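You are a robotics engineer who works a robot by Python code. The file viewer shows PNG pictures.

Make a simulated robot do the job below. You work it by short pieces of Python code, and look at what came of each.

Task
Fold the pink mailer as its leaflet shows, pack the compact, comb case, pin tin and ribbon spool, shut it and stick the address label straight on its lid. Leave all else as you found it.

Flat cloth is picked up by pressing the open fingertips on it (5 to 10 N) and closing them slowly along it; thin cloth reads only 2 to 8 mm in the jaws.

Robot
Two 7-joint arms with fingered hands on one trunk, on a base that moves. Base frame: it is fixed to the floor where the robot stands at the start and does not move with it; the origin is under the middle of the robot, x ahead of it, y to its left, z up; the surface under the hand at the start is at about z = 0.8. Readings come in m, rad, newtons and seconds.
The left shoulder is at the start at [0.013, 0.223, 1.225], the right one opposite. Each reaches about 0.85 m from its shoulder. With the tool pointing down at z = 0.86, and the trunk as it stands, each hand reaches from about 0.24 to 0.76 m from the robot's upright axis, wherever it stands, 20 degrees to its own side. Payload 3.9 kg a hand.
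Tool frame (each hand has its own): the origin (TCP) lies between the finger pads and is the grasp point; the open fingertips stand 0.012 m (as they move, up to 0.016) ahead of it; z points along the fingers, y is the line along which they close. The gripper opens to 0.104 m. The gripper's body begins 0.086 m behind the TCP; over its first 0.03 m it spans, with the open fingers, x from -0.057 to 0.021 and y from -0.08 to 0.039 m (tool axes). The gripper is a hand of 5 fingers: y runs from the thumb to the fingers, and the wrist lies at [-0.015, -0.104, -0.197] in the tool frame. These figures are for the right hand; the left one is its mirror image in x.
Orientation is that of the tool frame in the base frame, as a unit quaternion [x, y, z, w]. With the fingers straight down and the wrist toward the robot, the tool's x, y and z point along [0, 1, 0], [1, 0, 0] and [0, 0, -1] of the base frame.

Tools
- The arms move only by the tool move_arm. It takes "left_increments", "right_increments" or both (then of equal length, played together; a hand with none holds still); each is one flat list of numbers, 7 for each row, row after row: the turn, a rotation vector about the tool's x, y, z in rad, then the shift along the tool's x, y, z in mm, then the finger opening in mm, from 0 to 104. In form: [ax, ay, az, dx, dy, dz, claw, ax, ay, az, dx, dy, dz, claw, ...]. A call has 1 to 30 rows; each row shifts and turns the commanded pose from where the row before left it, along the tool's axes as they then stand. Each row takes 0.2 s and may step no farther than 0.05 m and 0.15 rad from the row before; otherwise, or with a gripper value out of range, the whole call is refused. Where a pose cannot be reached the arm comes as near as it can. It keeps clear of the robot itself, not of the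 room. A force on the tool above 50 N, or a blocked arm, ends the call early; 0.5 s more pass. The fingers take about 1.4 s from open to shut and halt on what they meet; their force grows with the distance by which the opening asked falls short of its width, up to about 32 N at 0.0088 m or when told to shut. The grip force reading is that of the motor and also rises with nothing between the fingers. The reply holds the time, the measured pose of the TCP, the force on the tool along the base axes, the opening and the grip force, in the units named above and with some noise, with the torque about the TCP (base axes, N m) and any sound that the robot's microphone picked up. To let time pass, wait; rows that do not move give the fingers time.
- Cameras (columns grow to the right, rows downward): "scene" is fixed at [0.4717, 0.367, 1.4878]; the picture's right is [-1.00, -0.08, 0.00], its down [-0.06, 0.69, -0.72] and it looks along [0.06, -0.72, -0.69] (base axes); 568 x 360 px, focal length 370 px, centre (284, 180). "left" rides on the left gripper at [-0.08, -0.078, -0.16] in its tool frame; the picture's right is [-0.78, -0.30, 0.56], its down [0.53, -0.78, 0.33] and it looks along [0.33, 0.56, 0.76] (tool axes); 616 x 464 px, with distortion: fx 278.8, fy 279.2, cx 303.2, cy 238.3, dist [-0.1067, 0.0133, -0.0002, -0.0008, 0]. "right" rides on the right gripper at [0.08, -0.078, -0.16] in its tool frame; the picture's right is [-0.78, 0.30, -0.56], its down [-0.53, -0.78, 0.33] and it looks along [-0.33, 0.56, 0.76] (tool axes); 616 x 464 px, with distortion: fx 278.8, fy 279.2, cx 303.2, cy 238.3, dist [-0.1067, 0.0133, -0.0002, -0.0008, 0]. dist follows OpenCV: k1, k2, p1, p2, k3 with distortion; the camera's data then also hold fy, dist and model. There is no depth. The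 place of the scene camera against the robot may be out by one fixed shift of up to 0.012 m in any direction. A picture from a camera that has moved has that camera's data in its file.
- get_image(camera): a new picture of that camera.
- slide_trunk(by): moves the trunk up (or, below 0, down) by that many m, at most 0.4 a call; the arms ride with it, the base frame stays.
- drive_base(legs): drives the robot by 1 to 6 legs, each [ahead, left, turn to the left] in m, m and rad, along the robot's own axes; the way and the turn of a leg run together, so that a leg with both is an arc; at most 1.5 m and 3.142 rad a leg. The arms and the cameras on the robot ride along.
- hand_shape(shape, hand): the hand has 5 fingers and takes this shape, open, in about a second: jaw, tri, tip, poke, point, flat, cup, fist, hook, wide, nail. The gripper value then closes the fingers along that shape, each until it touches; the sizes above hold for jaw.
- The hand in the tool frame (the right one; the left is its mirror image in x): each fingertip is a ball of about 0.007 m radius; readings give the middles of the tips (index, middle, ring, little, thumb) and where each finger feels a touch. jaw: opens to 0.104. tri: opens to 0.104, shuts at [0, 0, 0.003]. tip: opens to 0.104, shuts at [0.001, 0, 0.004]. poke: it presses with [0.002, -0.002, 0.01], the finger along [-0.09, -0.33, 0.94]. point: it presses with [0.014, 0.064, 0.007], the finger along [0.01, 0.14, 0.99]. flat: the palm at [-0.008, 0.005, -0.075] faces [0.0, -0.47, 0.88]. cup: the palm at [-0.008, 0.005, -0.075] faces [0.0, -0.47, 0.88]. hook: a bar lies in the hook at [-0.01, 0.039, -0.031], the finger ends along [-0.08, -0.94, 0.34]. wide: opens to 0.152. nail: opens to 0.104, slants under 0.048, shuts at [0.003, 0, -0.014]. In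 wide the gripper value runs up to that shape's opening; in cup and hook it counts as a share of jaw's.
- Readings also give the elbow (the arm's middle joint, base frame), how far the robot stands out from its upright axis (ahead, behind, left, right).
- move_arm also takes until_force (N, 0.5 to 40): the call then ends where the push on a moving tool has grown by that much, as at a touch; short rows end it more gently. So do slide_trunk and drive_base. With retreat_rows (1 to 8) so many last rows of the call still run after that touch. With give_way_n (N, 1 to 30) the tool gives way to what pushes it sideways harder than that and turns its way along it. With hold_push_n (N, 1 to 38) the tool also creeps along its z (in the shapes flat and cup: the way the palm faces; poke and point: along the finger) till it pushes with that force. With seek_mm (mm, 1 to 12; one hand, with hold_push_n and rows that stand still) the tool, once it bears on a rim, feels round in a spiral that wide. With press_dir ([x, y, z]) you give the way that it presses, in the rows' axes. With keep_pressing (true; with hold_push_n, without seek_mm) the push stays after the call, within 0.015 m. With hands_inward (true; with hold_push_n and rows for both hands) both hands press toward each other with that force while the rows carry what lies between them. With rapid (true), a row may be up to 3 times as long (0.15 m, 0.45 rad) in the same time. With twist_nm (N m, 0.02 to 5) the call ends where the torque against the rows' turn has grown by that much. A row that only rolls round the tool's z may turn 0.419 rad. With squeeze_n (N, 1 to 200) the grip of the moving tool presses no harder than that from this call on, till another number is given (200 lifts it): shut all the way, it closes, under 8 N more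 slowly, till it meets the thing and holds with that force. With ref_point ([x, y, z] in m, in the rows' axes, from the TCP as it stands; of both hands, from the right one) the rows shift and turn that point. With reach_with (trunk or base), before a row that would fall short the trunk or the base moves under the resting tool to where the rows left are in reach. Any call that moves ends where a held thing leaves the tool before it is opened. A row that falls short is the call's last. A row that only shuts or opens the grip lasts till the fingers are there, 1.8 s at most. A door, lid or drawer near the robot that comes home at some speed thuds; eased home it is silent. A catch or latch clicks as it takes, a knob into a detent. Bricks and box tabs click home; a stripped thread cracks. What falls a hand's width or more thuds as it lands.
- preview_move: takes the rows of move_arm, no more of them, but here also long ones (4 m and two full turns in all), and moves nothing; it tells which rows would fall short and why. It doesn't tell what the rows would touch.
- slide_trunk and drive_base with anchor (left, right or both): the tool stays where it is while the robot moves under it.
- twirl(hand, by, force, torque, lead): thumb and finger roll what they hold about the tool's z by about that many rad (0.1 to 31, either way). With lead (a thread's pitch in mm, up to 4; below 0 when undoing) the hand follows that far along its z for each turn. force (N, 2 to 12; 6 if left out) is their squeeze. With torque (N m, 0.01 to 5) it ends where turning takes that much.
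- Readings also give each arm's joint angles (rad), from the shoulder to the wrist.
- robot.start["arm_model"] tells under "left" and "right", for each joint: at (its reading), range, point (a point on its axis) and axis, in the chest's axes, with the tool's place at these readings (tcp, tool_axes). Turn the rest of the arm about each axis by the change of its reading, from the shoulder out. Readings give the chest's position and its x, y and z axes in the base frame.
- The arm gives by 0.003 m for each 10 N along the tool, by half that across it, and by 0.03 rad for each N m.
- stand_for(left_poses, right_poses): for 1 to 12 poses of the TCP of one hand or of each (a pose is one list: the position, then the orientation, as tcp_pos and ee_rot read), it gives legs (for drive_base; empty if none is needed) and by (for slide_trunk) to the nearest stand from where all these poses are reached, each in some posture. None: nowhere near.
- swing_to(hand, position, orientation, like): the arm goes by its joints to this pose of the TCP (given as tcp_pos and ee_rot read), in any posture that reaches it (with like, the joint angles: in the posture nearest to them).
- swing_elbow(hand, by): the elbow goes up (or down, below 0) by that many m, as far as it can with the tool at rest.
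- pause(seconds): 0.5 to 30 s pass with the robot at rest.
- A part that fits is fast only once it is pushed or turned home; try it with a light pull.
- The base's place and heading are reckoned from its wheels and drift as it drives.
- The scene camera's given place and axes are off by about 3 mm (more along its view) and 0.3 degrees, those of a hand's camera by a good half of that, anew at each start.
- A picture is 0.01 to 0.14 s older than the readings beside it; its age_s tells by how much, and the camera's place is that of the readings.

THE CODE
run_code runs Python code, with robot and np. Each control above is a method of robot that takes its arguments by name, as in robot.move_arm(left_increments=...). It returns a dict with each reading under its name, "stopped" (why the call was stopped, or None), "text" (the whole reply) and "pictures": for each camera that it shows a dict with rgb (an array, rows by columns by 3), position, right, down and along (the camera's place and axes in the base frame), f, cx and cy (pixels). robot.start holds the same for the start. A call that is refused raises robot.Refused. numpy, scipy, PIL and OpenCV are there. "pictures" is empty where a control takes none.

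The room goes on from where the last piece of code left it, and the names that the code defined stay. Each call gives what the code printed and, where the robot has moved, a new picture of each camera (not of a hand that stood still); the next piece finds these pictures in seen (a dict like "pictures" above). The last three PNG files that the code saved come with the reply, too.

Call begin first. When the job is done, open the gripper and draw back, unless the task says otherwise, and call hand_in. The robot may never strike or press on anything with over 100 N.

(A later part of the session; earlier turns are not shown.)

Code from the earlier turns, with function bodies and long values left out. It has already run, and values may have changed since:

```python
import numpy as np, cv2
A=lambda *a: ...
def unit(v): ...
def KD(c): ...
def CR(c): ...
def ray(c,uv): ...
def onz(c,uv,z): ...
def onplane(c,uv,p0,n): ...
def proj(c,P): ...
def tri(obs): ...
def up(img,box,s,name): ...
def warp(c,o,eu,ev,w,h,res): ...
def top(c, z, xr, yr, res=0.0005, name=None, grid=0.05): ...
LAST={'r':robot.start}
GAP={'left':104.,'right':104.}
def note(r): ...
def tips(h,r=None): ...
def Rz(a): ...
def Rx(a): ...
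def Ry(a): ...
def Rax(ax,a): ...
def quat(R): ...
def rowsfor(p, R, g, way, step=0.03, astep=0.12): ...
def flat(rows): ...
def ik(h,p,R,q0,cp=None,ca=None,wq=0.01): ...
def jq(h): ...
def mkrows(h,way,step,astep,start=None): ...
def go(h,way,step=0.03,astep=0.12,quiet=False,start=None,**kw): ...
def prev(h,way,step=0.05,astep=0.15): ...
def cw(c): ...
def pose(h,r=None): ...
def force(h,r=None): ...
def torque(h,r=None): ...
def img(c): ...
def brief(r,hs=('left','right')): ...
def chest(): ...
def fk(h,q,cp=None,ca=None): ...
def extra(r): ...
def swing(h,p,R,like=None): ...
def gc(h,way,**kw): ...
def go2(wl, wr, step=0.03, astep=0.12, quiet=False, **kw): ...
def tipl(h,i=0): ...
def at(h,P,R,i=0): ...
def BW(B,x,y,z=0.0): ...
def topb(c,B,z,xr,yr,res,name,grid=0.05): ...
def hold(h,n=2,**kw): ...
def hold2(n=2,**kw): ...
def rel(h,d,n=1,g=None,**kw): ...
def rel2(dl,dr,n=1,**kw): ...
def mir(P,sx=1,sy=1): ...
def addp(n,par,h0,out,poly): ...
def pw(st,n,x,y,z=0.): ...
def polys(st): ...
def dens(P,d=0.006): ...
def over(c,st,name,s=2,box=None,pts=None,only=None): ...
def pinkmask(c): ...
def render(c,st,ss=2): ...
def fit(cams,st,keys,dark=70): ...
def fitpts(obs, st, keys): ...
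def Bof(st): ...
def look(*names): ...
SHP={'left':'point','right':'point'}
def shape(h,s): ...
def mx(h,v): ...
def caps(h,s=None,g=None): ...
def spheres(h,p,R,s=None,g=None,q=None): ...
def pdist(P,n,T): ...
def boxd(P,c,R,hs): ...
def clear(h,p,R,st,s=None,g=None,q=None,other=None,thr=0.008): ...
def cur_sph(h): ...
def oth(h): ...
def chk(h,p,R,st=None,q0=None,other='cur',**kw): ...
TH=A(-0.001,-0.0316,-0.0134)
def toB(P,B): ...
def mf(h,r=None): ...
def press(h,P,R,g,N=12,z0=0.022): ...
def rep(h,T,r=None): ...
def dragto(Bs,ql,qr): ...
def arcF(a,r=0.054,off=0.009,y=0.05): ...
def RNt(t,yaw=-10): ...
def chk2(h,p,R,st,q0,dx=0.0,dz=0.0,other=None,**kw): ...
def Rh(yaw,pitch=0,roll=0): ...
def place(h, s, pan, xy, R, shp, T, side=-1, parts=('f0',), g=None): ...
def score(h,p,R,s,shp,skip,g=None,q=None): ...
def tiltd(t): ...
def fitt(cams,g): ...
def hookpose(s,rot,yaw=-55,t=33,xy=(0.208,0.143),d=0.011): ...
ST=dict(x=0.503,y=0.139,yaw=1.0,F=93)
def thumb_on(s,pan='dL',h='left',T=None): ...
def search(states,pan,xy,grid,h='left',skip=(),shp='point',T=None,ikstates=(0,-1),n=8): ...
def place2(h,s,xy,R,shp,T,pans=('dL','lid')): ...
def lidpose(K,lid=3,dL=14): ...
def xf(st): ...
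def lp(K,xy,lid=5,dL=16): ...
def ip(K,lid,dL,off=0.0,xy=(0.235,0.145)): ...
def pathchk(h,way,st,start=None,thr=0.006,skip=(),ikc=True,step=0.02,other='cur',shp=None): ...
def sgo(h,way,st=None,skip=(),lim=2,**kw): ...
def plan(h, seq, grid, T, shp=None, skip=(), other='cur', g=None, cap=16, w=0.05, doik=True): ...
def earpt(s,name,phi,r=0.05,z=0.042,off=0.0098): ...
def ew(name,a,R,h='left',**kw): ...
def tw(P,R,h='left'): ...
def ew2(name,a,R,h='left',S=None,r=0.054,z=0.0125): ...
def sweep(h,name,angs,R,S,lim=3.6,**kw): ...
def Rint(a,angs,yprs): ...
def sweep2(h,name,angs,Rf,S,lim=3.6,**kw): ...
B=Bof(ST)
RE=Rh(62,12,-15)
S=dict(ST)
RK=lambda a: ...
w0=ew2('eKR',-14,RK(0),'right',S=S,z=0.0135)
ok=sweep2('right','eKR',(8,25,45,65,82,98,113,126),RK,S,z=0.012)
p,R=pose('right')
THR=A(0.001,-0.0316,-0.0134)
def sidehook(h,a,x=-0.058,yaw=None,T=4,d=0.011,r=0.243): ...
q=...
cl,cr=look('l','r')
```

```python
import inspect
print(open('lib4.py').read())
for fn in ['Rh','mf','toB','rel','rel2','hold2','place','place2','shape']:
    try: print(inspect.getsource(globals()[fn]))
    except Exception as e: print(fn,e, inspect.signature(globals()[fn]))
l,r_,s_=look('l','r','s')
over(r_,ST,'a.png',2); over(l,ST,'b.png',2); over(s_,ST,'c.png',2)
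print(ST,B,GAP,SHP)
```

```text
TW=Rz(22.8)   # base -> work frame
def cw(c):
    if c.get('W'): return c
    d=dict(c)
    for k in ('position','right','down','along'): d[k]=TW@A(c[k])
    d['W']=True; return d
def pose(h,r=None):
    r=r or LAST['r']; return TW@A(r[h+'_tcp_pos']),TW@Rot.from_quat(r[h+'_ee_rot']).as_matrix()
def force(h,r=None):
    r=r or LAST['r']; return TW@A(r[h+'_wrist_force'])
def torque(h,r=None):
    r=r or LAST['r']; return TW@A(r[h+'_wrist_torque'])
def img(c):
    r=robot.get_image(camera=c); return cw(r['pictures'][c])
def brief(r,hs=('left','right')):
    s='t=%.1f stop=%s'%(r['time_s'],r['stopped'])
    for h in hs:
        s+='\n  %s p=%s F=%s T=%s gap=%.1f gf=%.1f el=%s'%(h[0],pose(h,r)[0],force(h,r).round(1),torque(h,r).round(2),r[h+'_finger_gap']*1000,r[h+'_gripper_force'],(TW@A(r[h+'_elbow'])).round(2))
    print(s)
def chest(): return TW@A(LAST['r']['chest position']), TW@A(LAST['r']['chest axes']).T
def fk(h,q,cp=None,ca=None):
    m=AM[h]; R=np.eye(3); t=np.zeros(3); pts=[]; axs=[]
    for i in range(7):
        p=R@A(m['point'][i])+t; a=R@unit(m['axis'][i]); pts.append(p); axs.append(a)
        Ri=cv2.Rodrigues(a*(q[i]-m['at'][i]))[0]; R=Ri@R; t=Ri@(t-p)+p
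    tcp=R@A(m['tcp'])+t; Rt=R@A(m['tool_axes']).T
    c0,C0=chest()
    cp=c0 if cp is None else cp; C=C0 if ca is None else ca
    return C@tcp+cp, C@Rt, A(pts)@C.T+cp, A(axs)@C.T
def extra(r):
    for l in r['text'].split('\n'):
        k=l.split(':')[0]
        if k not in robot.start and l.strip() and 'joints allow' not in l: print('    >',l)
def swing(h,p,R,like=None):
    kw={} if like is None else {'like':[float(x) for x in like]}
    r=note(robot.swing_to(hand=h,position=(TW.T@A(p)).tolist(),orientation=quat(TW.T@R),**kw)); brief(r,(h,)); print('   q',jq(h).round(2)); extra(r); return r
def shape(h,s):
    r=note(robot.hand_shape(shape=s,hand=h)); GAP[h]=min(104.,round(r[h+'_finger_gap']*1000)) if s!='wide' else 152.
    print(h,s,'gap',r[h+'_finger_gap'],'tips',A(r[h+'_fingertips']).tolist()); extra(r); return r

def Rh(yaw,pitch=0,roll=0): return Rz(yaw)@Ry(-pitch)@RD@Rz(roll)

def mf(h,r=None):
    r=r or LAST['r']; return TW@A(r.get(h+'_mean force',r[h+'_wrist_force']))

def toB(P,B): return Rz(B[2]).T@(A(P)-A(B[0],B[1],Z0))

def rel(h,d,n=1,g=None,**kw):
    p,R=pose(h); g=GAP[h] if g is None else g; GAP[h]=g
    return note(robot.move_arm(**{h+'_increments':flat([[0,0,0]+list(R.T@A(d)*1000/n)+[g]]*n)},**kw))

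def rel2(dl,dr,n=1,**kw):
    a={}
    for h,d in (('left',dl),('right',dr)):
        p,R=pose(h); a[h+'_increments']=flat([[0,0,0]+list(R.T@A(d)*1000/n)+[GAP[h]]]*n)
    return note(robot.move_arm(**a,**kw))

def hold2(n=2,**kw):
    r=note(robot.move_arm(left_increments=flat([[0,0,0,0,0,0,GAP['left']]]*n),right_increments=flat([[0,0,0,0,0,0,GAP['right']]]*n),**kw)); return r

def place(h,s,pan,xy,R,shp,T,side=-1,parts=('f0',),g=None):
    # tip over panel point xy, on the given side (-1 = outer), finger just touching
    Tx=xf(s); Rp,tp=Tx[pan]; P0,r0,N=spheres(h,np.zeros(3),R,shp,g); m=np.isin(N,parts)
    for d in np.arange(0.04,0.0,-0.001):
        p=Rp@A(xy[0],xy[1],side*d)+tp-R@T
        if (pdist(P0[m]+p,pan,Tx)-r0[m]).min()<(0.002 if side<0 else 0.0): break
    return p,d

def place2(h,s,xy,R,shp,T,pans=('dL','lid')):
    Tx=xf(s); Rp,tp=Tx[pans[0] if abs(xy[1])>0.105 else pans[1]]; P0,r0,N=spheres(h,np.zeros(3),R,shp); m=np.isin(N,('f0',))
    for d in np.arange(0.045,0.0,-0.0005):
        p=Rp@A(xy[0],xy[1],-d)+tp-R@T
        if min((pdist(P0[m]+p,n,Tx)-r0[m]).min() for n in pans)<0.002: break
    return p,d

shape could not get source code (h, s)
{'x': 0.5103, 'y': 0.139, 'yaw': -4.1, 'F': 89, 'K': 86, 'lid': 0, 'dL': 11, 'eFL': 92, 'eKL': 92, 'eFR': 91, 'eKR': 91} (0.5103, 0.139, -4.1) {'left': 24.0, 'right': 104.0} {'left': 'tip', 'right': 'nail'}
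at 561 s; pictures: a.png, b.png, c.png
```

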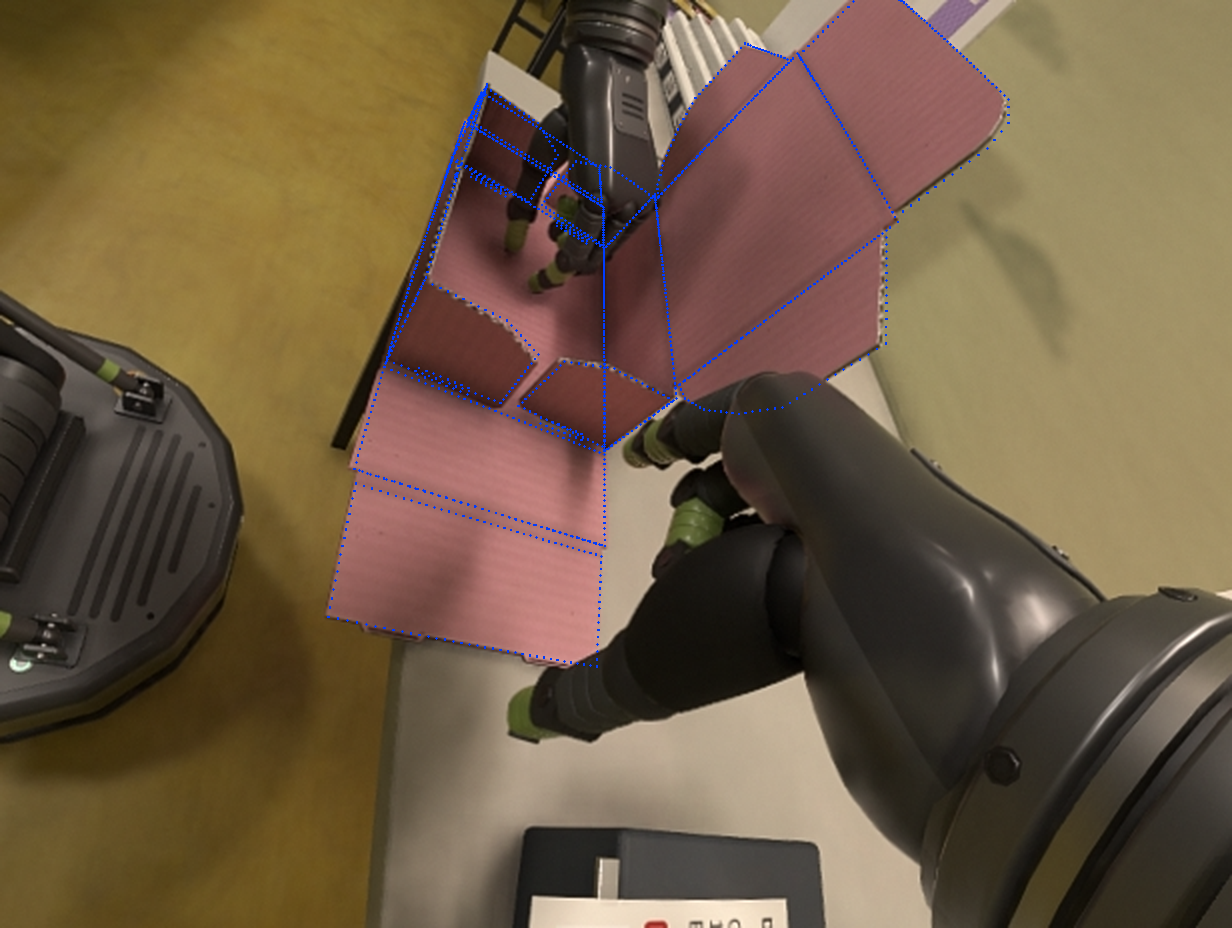

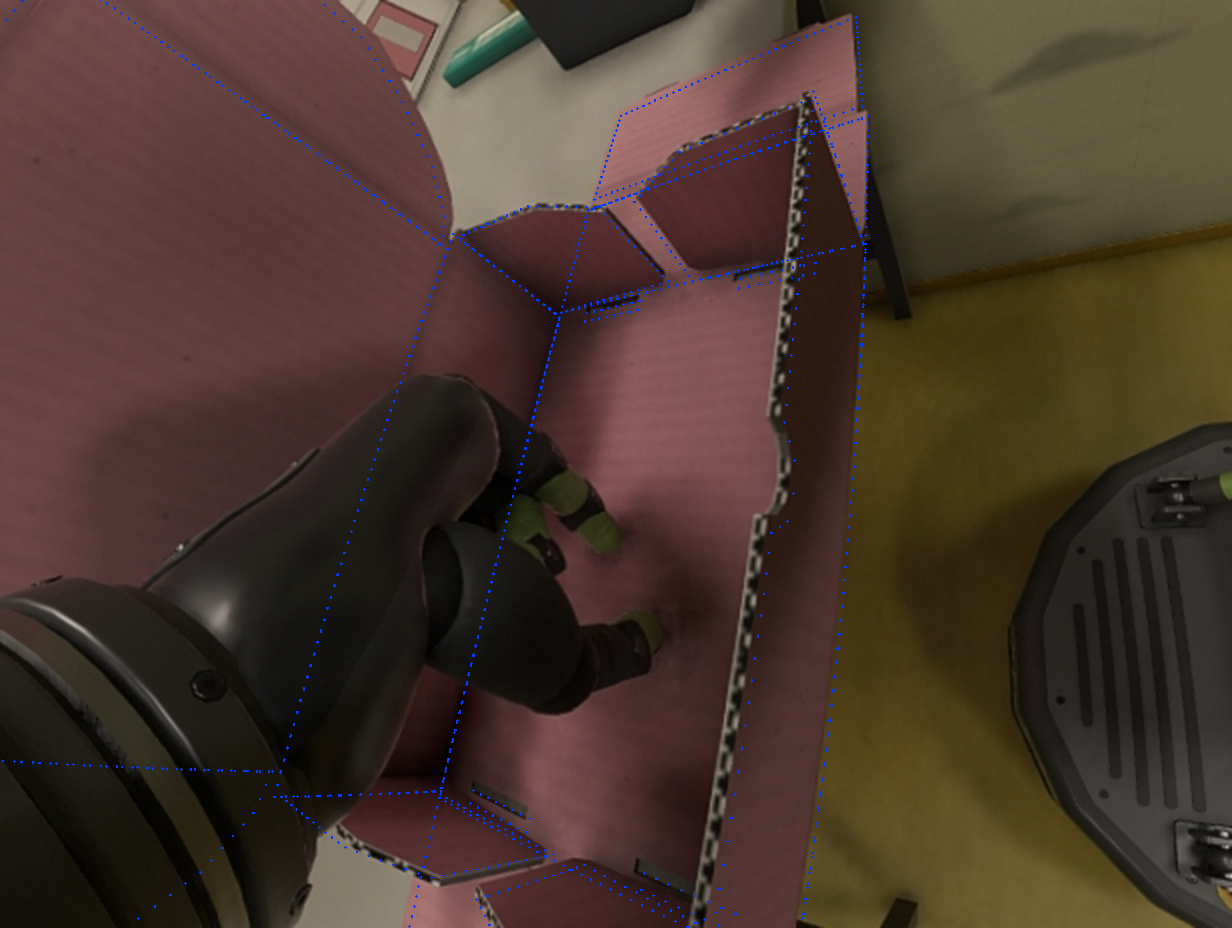

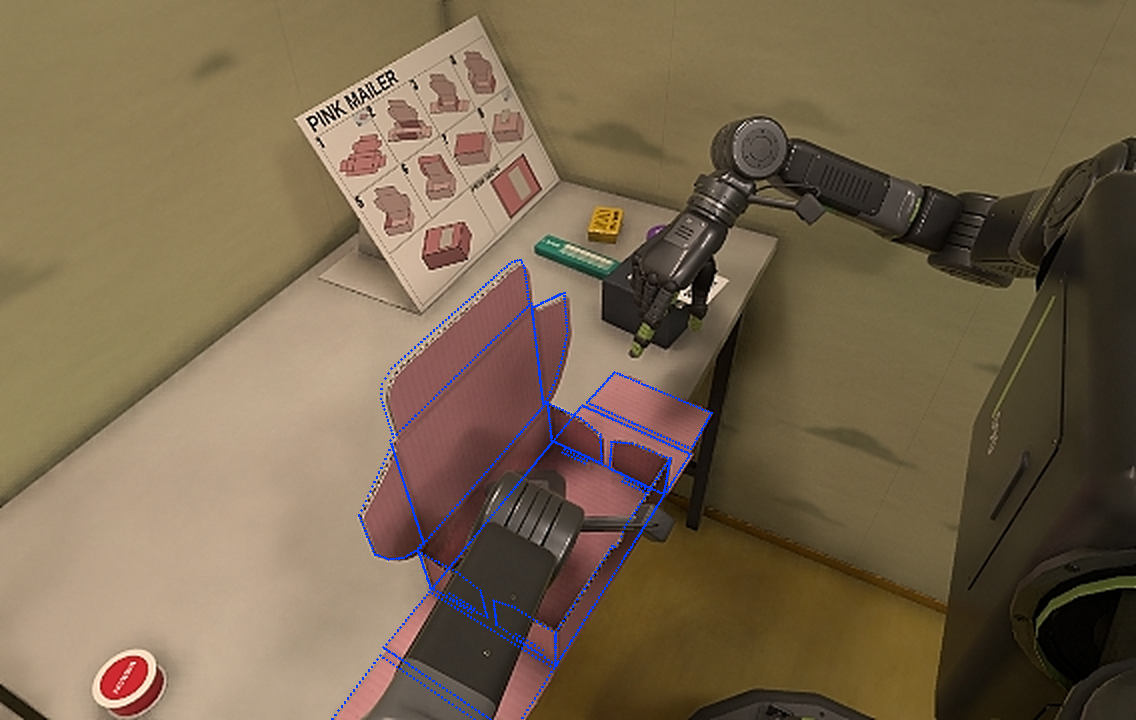

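```python
h='right'
(w0,s0)=sidehook(h,-2)
p0,R0,_=w0
print(p0, toB(p0+R0@THR,B))
out=Rz(B[2])@A(-0.008,-0.032,0)
pa=p0+out
pathchk(h,[(pa+A(0,0,0.08),R0,48),(pa,R0,48),(p0,R0,48)],ST)
sgo(h,[(pa+A(0,0,0.08),R0,48),(pa+A(0,0,0.03),R0,48)])
print(A(LAST['r']['right_fingertips']))
rep(h,THR)
r_=img('right'); over(r_,ST,'a.png',2,pts=[pose(h)[0]+pose(h)[1]@THR, p0+R0@THR])
```

```text
[ 0.4498 -0.0683  0.7926] [-0.058  -0.2425 -0.0154]
   path right ikerr 0 q [-0.22  0.52  0.13  1.85  1.7  -1.17 -1.35] {'thumb-IR': (0, 2), 'thenar-IR': (6, 2)}
   path right ikerr 0 q [-0.27  0.58  0.24  1.9   1.78 -1.21 -1.32] {}
t=562.4 stop=None
  r p=[ 0.4365 -0.0973  0.8226] F=[-0.1  0.1 -0.2] T=[ 0.02 -0.01 -0.02] gap=47.6 gf=0.1 el=[ 0.07 -0.28  0.92]
    err mm [-3.   2.4  0. ] deg 0.2 q [-0.29  0.62  0.21  1.92  1.8  -1.17 -1.32]
    > left_still pressing with: 26
    > left_touch: [[-0.0032, 0.0219, 0.0123], -, -, -, [-0.0043, -0.0238, 0.0124]]
[[ 0.0009  0.0304 -0.0142]
 [-0.0089 -0.0041 -0.0473]
 [-0.0246 -0.0068 -0.0551]
 [-0.0369 -0.0084 -0.062 ]
 [ 0.0004 -0.0305 -0.0141]]
[ -69.2 -272.4   14.6] F [-0.1  0.  -0.2] None
at 562 s; pictures: scene, right, a.png
```

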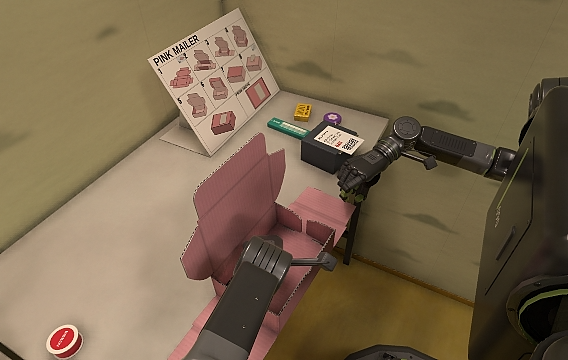

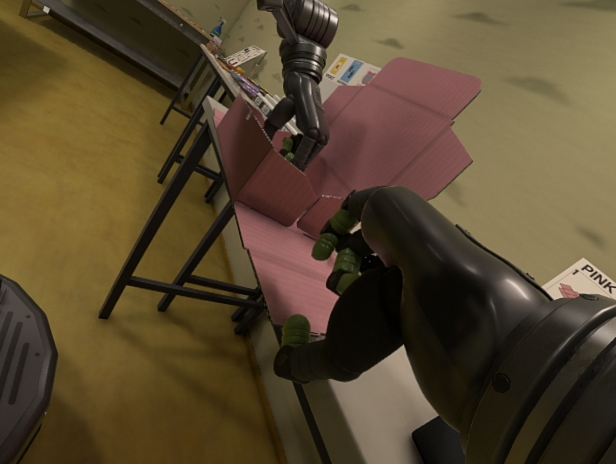

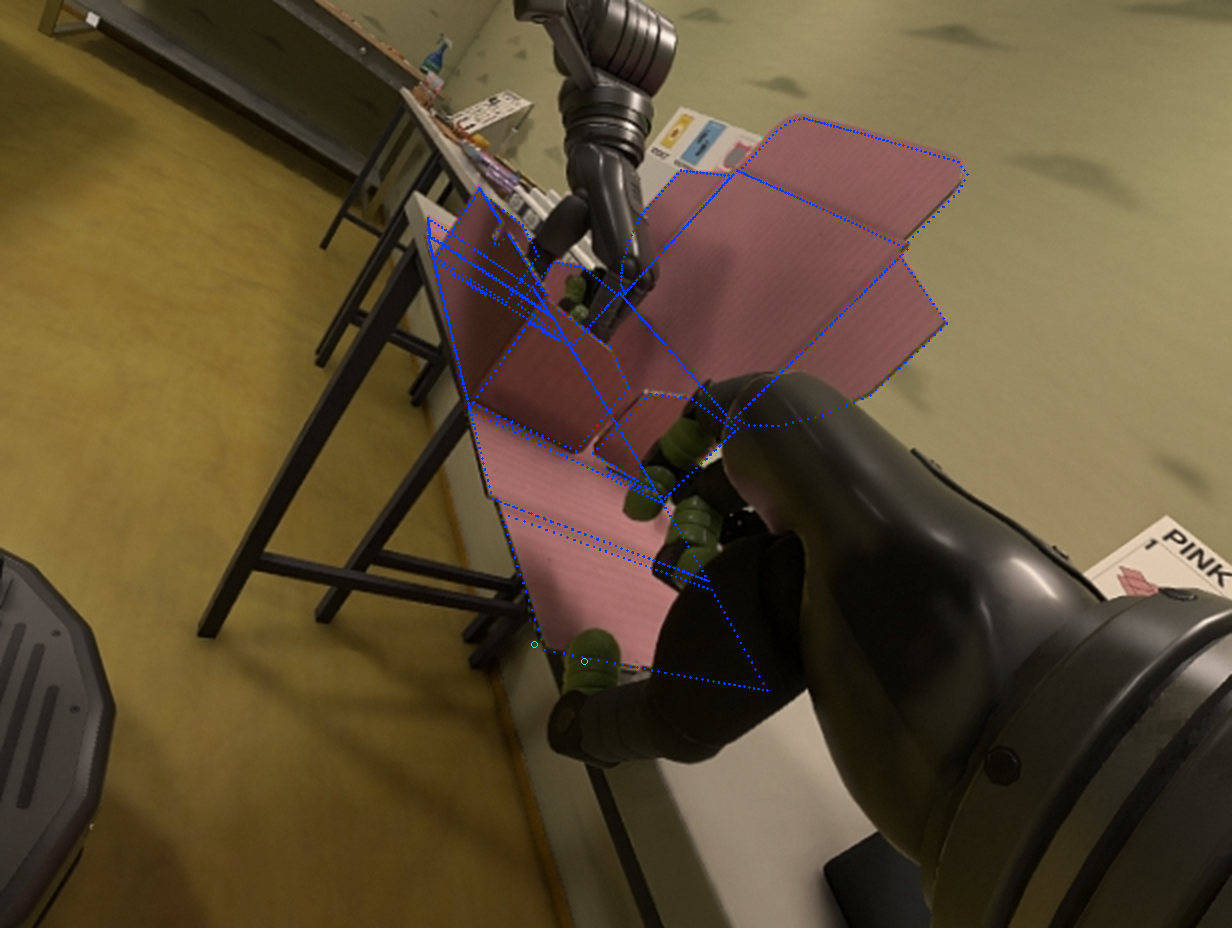

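```python
go(h,[(pa,R0,48)],step=0.008,until_force=3,quiet=True); rep(h,THR); print(LAST['r']['stopped'])
go(h,[(p0,R0,48)],step=0.008,until_force=3,quiet=True); rep(h,THR); print(LAST['r']['stopped'])
if not LAST['r']['stopped']:
    for a in (6,15,25,35):
        w,s=sidehook(h,a)
        go(h,[w],step=0.01,quiet=True); print(a,end=' '); rep(h,THR)
    r_,l=look('r','l'); over(r_,s,'a.png',2); over(l,s,'b.png',2)
```

```text
[ -66.2 -275.1  -16.5] F [0.1 0.6 0.1] None
None
[ -56.2 -243.7  -13.9] F [0.  0.1 1.6] None
None
6 [ -59.2 -243.7    4.3] F [-0.8 -0.4  0.1] [(4, [0.0009, -0.0268, -0.0197])]
15 [ -58.4 -239.6   27.6] F [-0.8 -0.5 -1.9] [(4, [0.0019, -0.0265, -0.0184])]
25 [ -56.9 -235.9   47.2] F [-0.  -0.1 -1.4] [(4, [0.0026, -0.0259, -0.0185])]
35 [ -57.2 -224.3   68.6] F [ 0.1 -1.  -1. ] [(4, [0.0008, -0.0242, -0.0167])]
at 570 s; pictures: scene, right, left, a.png, b.png
```

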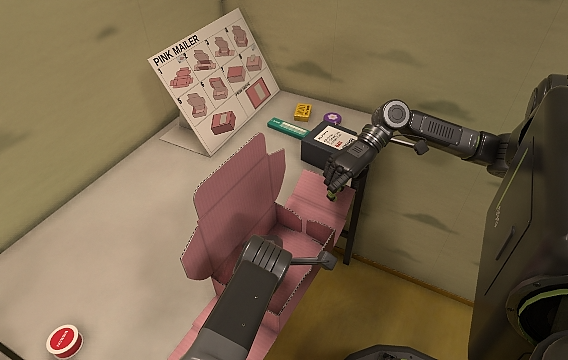

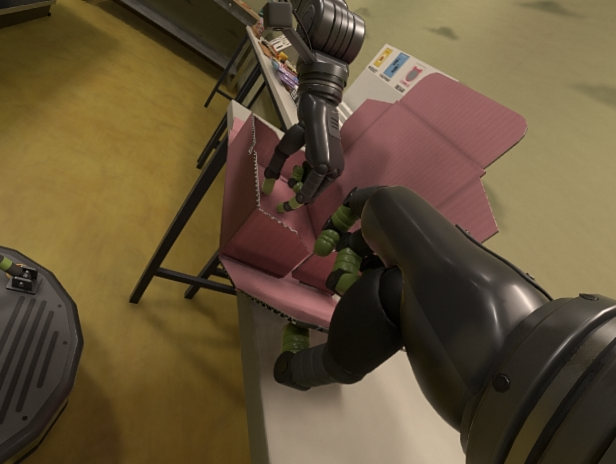

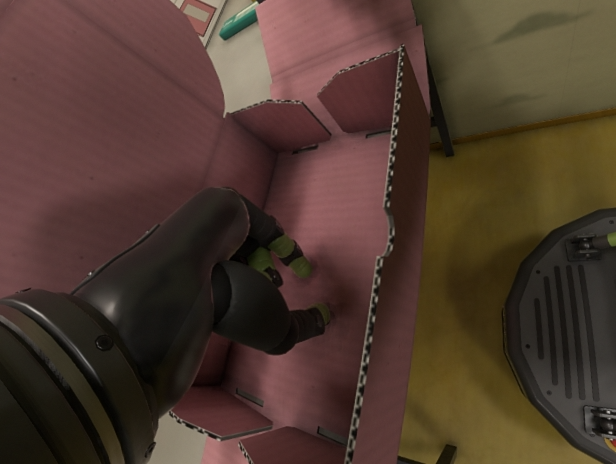

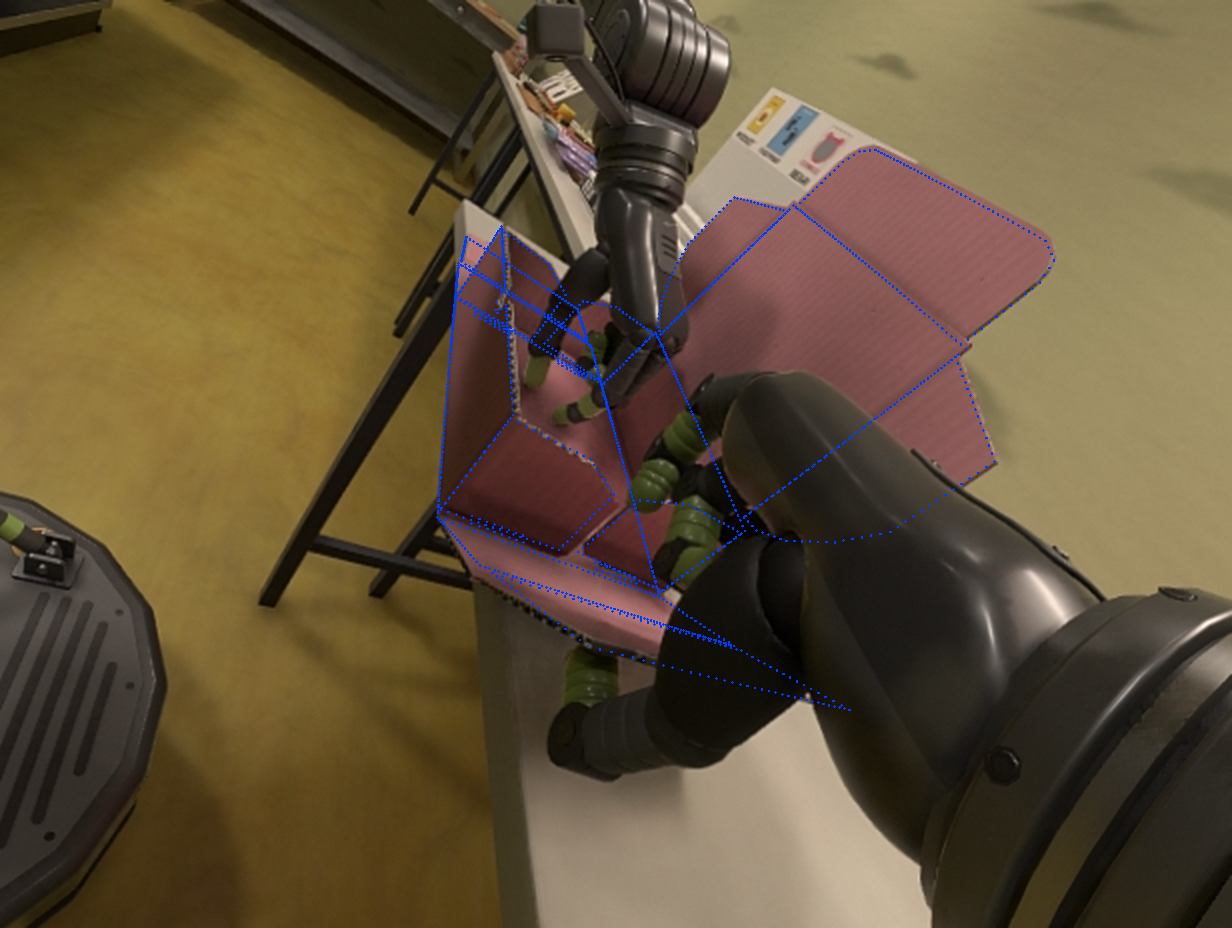

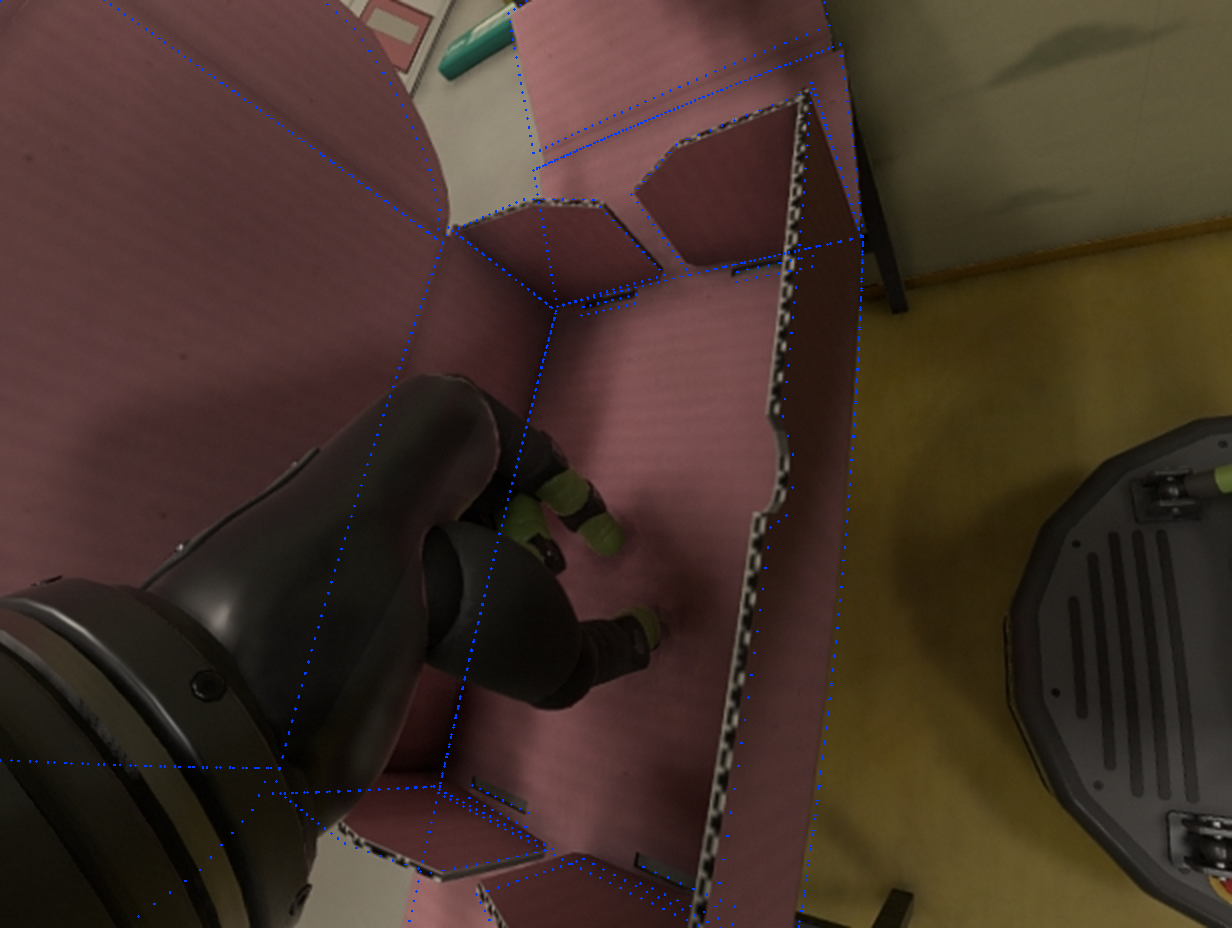

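```python
for a,x in ((45,-0.054),(55,-0.05),(65,-0.045),(75,-0.04),(84,-0.035)):
    w,s=sidehook(h,a,x=x)
    c=clear(h,w[0],w[1],s,g=48,other=cur_sph('left'),thr=0.005)
    go(h,[w],step=0.01,quiet=True); print(a,c,end=' '); rep(h,THR)
r_,l,s_=look('r','l','s'); over(r_,s,'a.png',2); over(l,s,'b.png',2); over(s_,s,'c.png',4,box=(180,100,400,330))
```

```text
45 {'thumb-IR': 3} [ -55.9 -211.9   83.7] F [-1.   0.2  0. ] [(4, [0.0036, -0.0253, -0.0158])]
55 {'thumb-IR': 3} [ -48.7 -193.7  102.2] F [-0.8 -0.9 -0.5] [(4, [0.0017, -0.0252, -0.0144])]
65 {'thumb-IR': 2} [ -45.  -175.2  112.4] F [ 0.2 -0.7 -0.7] [(4, [0.0023, -0.025, -0.0152])]
75 {'thumb-IR': 2} [ -39.7 -156.6  119.9] F [-0.1 -0.7 -0.6] [(4, [0.0029, -0.0237, -0.0132])]
84 {'thumb-IR': 1} [ -36.  -137.4  126.8] F [ 0.6 -0.6 -1.2] [(4, [0.0018, -0.0253, -0.0124])]
at 575 s; pictures: scene, right, a.png, b.png, c.png
```

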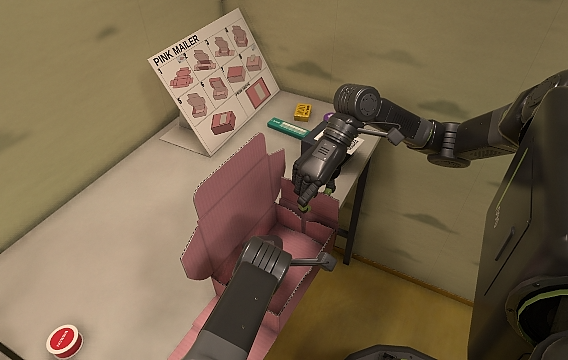

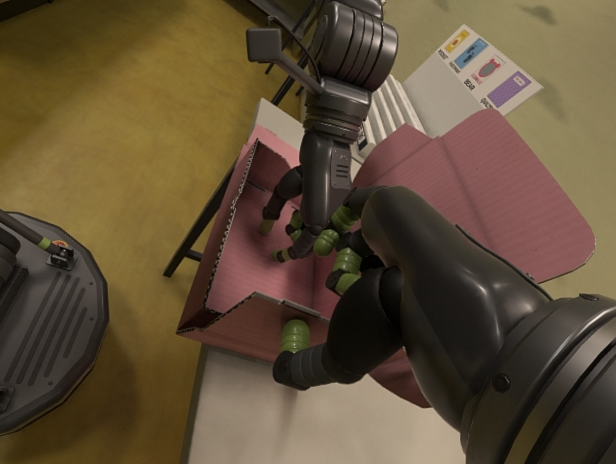

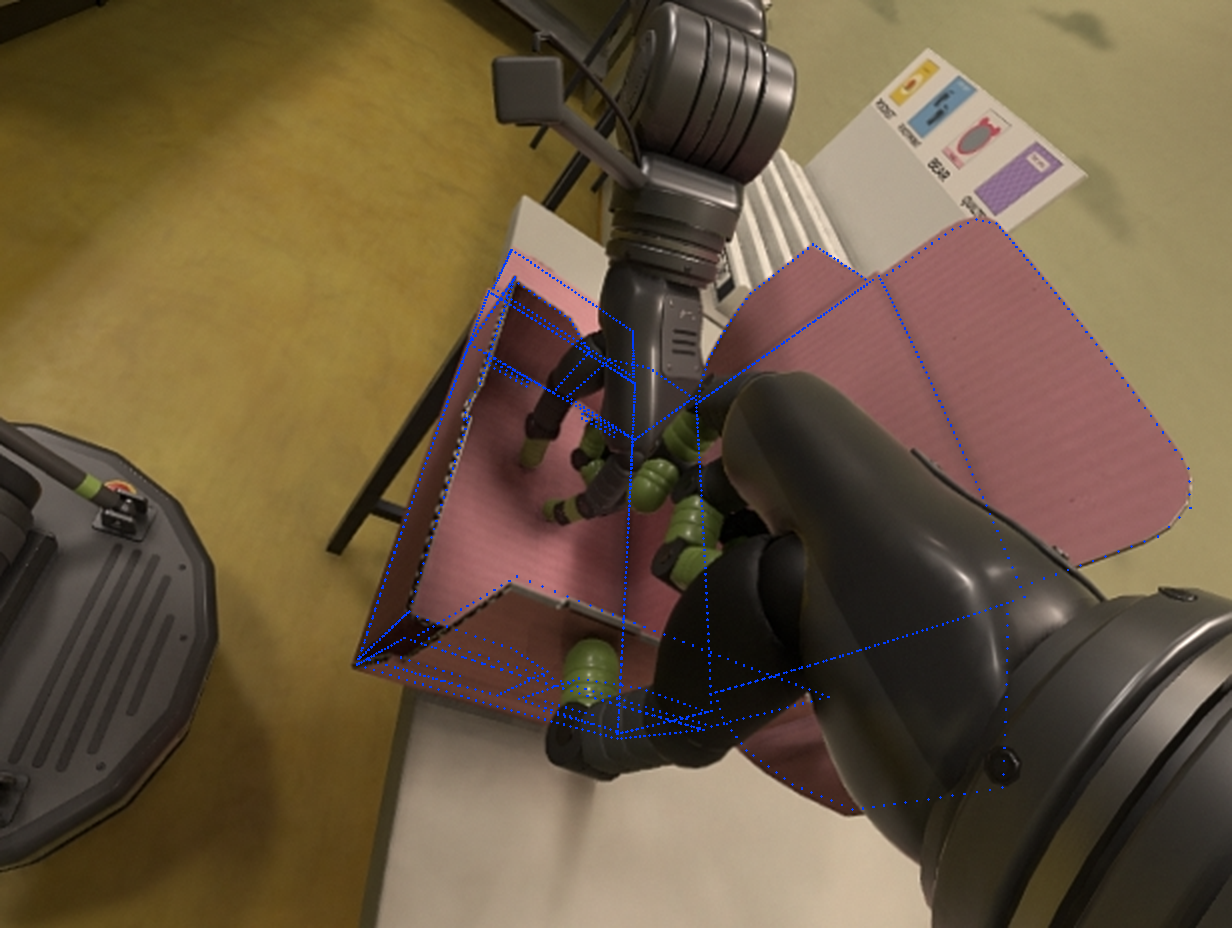

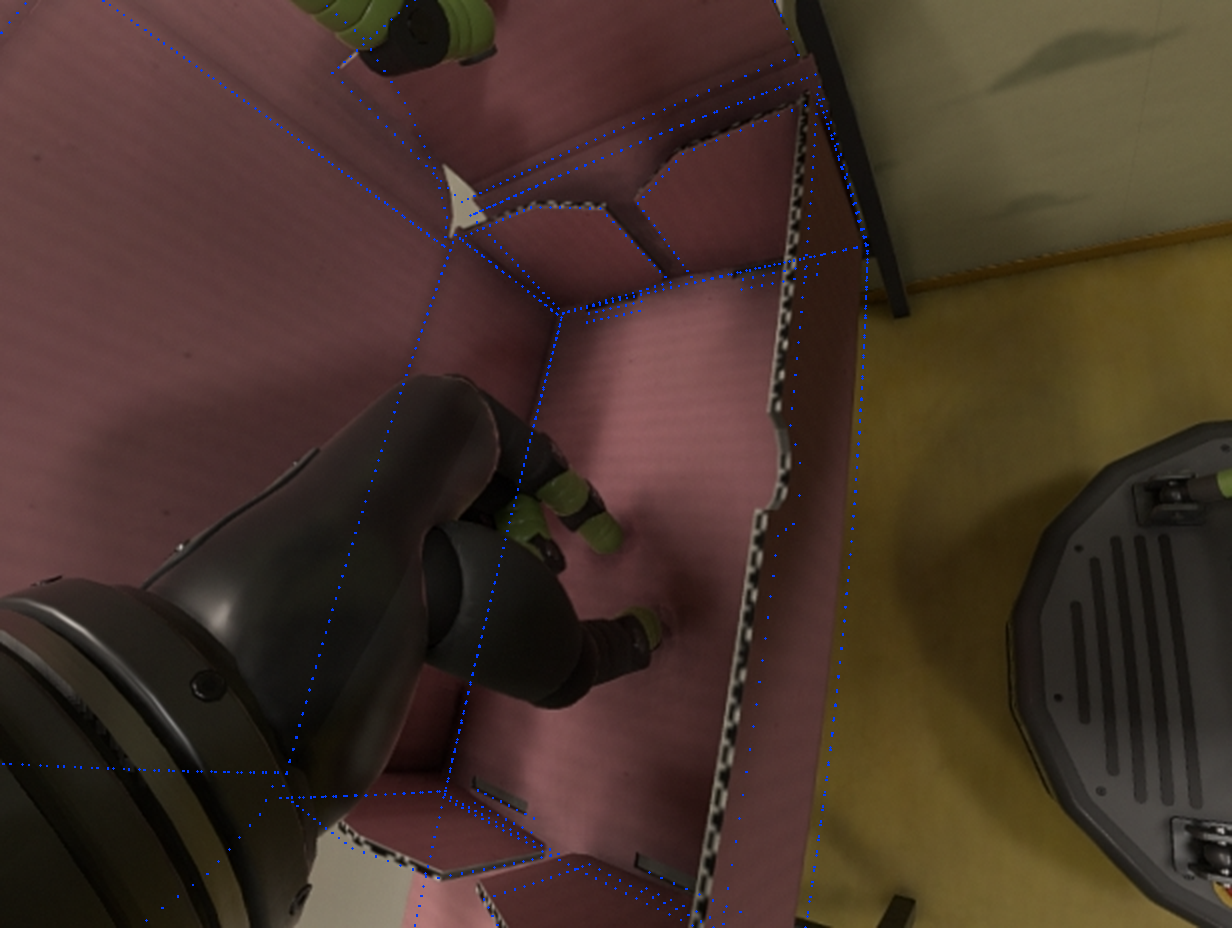

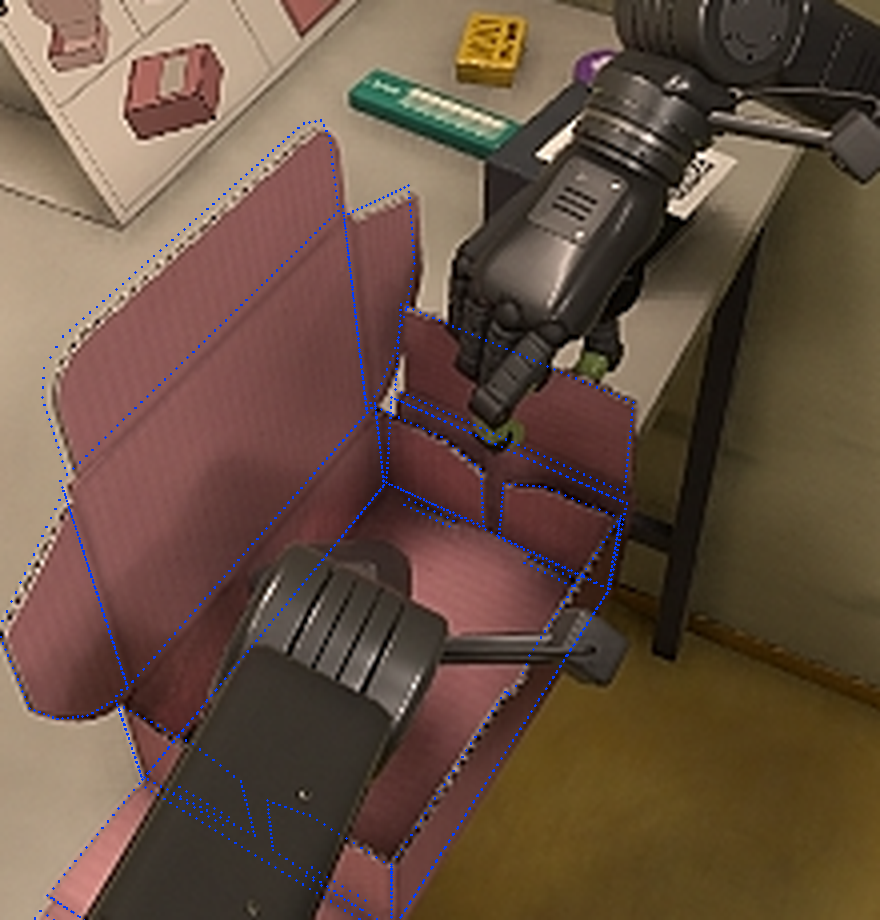

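```python
def rollpt(h,phi,r=0.051,x=-0.015,d=0.0085,S=90,st=None):
    sg=-1 if h=='right' else 1; n='R' if h=='right' else 'L'
    s=dict(ST if st is None else st); s['S'+n]=S; s['T'+n]=min(90,phi*0.6); s['I'+n]=phi-s['T'+n]
    return pw(s,'I'+n,x,sg*(0.192+r),-d),s
R1=pose(h)[1]
for phi in (0,8,16,24):
    P,s=rollpt(h,phi,x=-0.035,d=0.009)
    c=clear(h,P-R1@THR,R1,s,g=48,other=cur_sph('left'),thr=0.005)
    go(h,[(P-R1@THR,R1,48)],step=0.01,quiet=True); hold(h,3); print(phi,c,end=' '); rep(h,THR)
r_,l=look('r','l'); over(r_,s,'a.png',2); over(l,s,'b.png',2)
```

```text
0 {'thumb-IR': -1} [ -35.3 -124.6  127.8] F [ 0.1 -0.6  0.1] [(4, [0.0051, -0.0258, -0.0109])]
8 {'thumb-IR': -2} [ -34.  -117.7  126.7] F [-0.2 -0.4 -0.2] [(4, [0.0066, -0.0258, -0.0086])]
16 {'thumb-IR': -2} [ -34.9 -108.4  126.9] F [ 0.1 -1.3  0.1] [(4, [0.0069, -0.0279, -0.0069])]
24 {'thumb-IR': -3} [ -35.6 -103.   126.5] F [ 0.6 -1.8  0.6] [(4, [0.0017, -0.0264, -0.0057])]
at 582 s; pictures: scene, right, a.png, b.png
```

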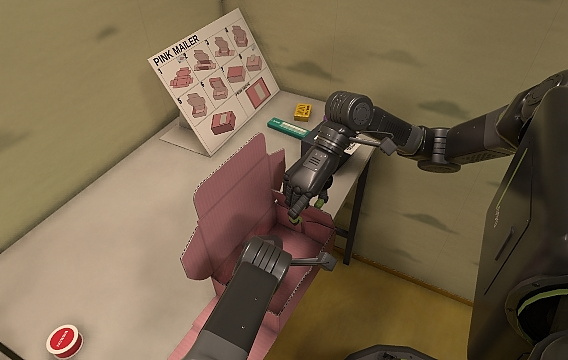

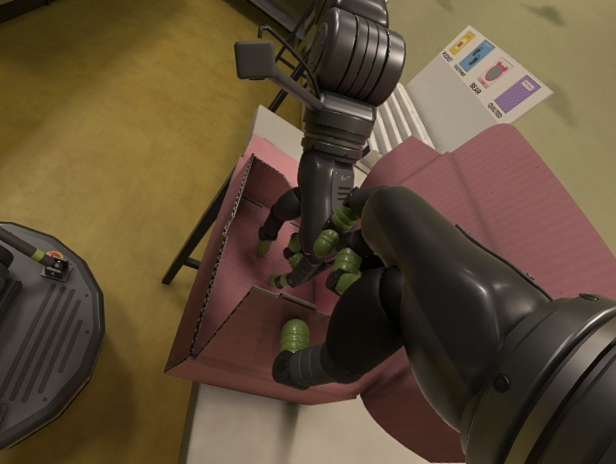

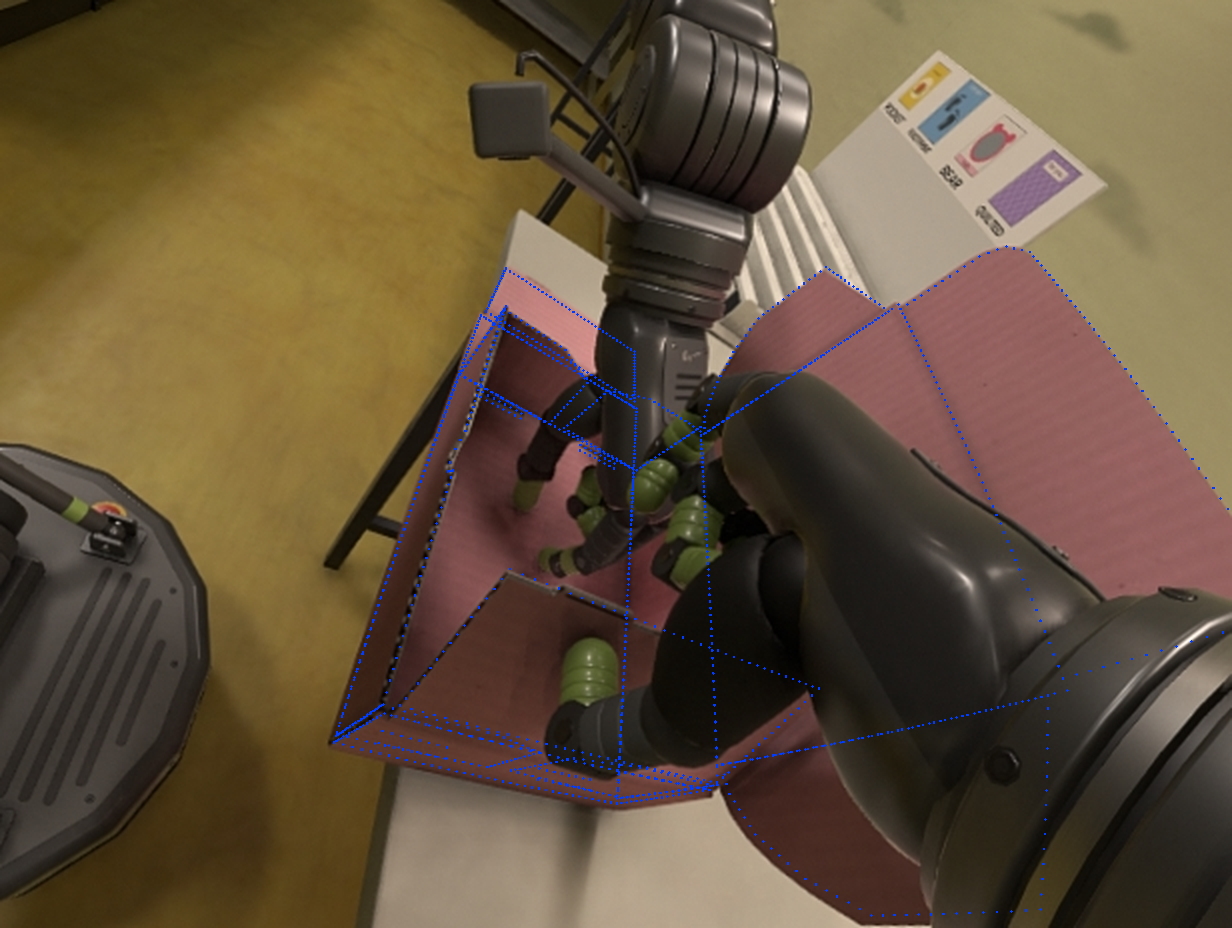

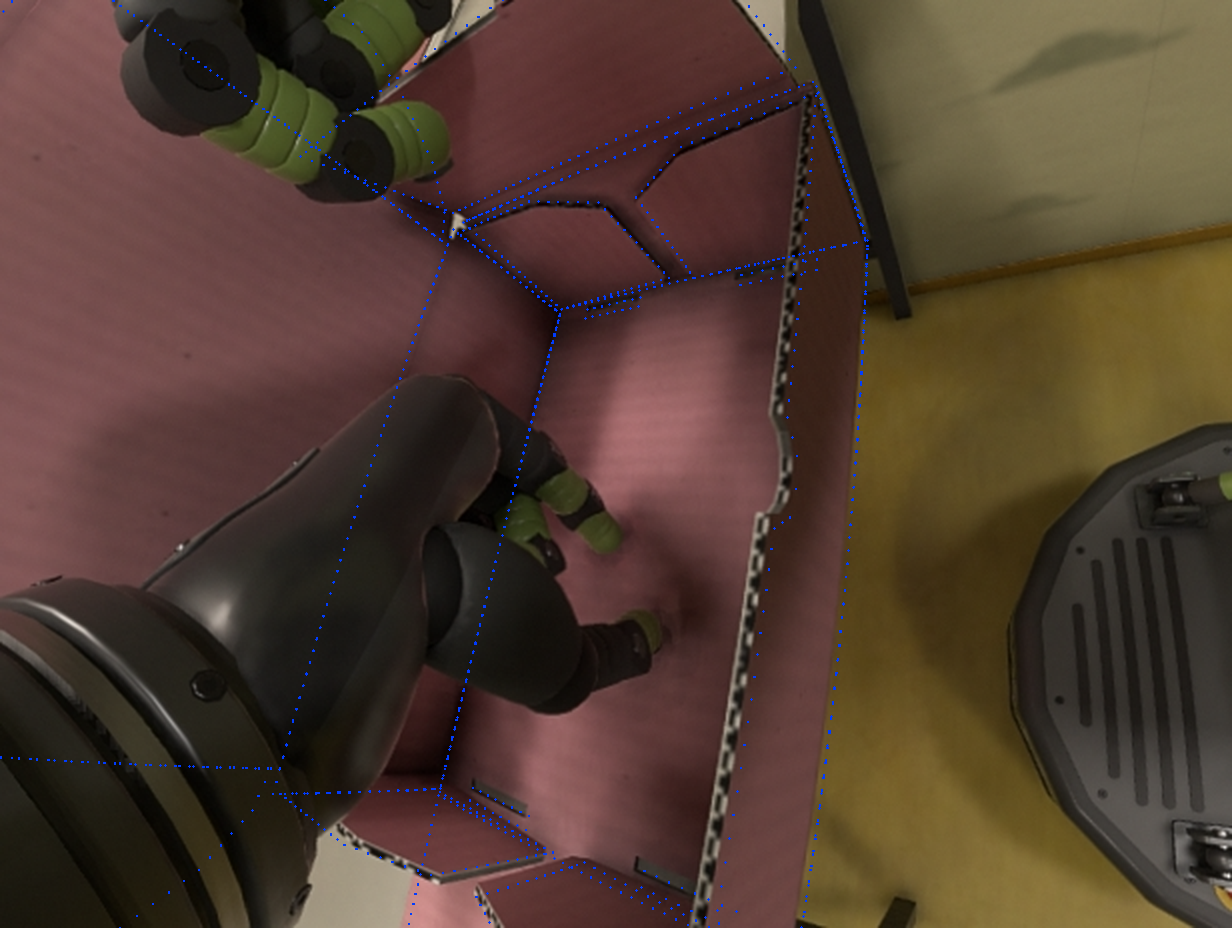

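```python
for phi in (35,45,55,65,75):
    P,s=rollpt(h,phi,x=-0.035,d=0.011)
    for R in (R1,Rh(78,20),Rh(60,20)):
        print(phi,clear(h,P-R@THR,R,s,g=48,other=cur_sph('left'),thr=0.012))
```

```text
35 {'thumb-IR': -2, 'f0-other': 10}
35 {'thumb-IR': -2}
35 {'thumb-IR': -2}
45 {'thumb-IR': -2, 'f0-other': 2}
45 {'thumb-IR': -2}
45 {'thumb-IR': -2, 'f0-other': 11}
55 {'thumb-IR': -2, 'f0-other': -7}
55 {'thumb-IR': -2, 'f0-other': 3}
55 {'thumb-IR': -3, 'f0-other': 2}
65 {'thumb-IR': -2, 'f0-other': -16, 'curl-other': 7}
65 {'thumb-IR': -2, 'f0-other': -6}
65 {'thumb-IR': -3, 'f0-other': -8}
75 {'thumb-IR': -2, 'f0-other': -22, 'curl-other': -2}
75 {'thumb-IR': -2, 'f0-other': -14, 'curl-other': 8}
75 {'thumb-IR': -2, 'f0-other': -17, 'curl-other': 9}
at 582 s; pictures: none, as the robot has not moved
```

```python
R2=Rh(78,20)
for phi in (35,50):
    P,s=rollpt(h,phi,x=-0.035,d=0.011)
    go(h,[(P-R2@THR,R2,48)],step=0.01,quiet=True); hold(h,3); print(phi,end=' '); rep(h,THR)
for phi,S in ((25,90),(15,80),(15,68),(15,56),(15,48)):
    P,s=rollpt(h,phi,x=-0.035,d=0.011,S=S)
    go(h,[(P-R2@THR,R2,48)],step=0.012,quiet=True); print(phi,S,end=' '); rep(h,THR)
r_,l=look('r','l'); over(r_,s,'a.png',2); over(l,s,'b.png',2)
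```

```text
35 [-34.4 -93.  122.7] F [-0.9 -1.7  1. ] [(4, [-0.0021, -0.0266, -0.0059])]
50 [-35.7 -80.2 119.5] F [ 0.3 -2.   0.8] [(4, [-0.003, -0.027, -0.0062])]
25 90 [ -36.7 -103.7  123.3] F [-0.3 -0.1 -0.4] [(4, [-0.0023, -0.0268, -0.0059])]
15 80 [ -32.7 -134.   128.1] F [-0.5 -0.5  0.3] None
15 68 [ -35.9 -160.8  117.8] F [ 0.   1.  -0.4] None
15 56 [ -32.  -185.8  109.7] F [ 0.4 -0.3 -0.4] None
15 48 [ -36.6 -197.5   98.2] F [ 0.6 -1.9  0.7] [(2, [-0.0255, -0.0031, -0.0309])]
at 591 s; pictures: scene, right, a.png, b.png
```

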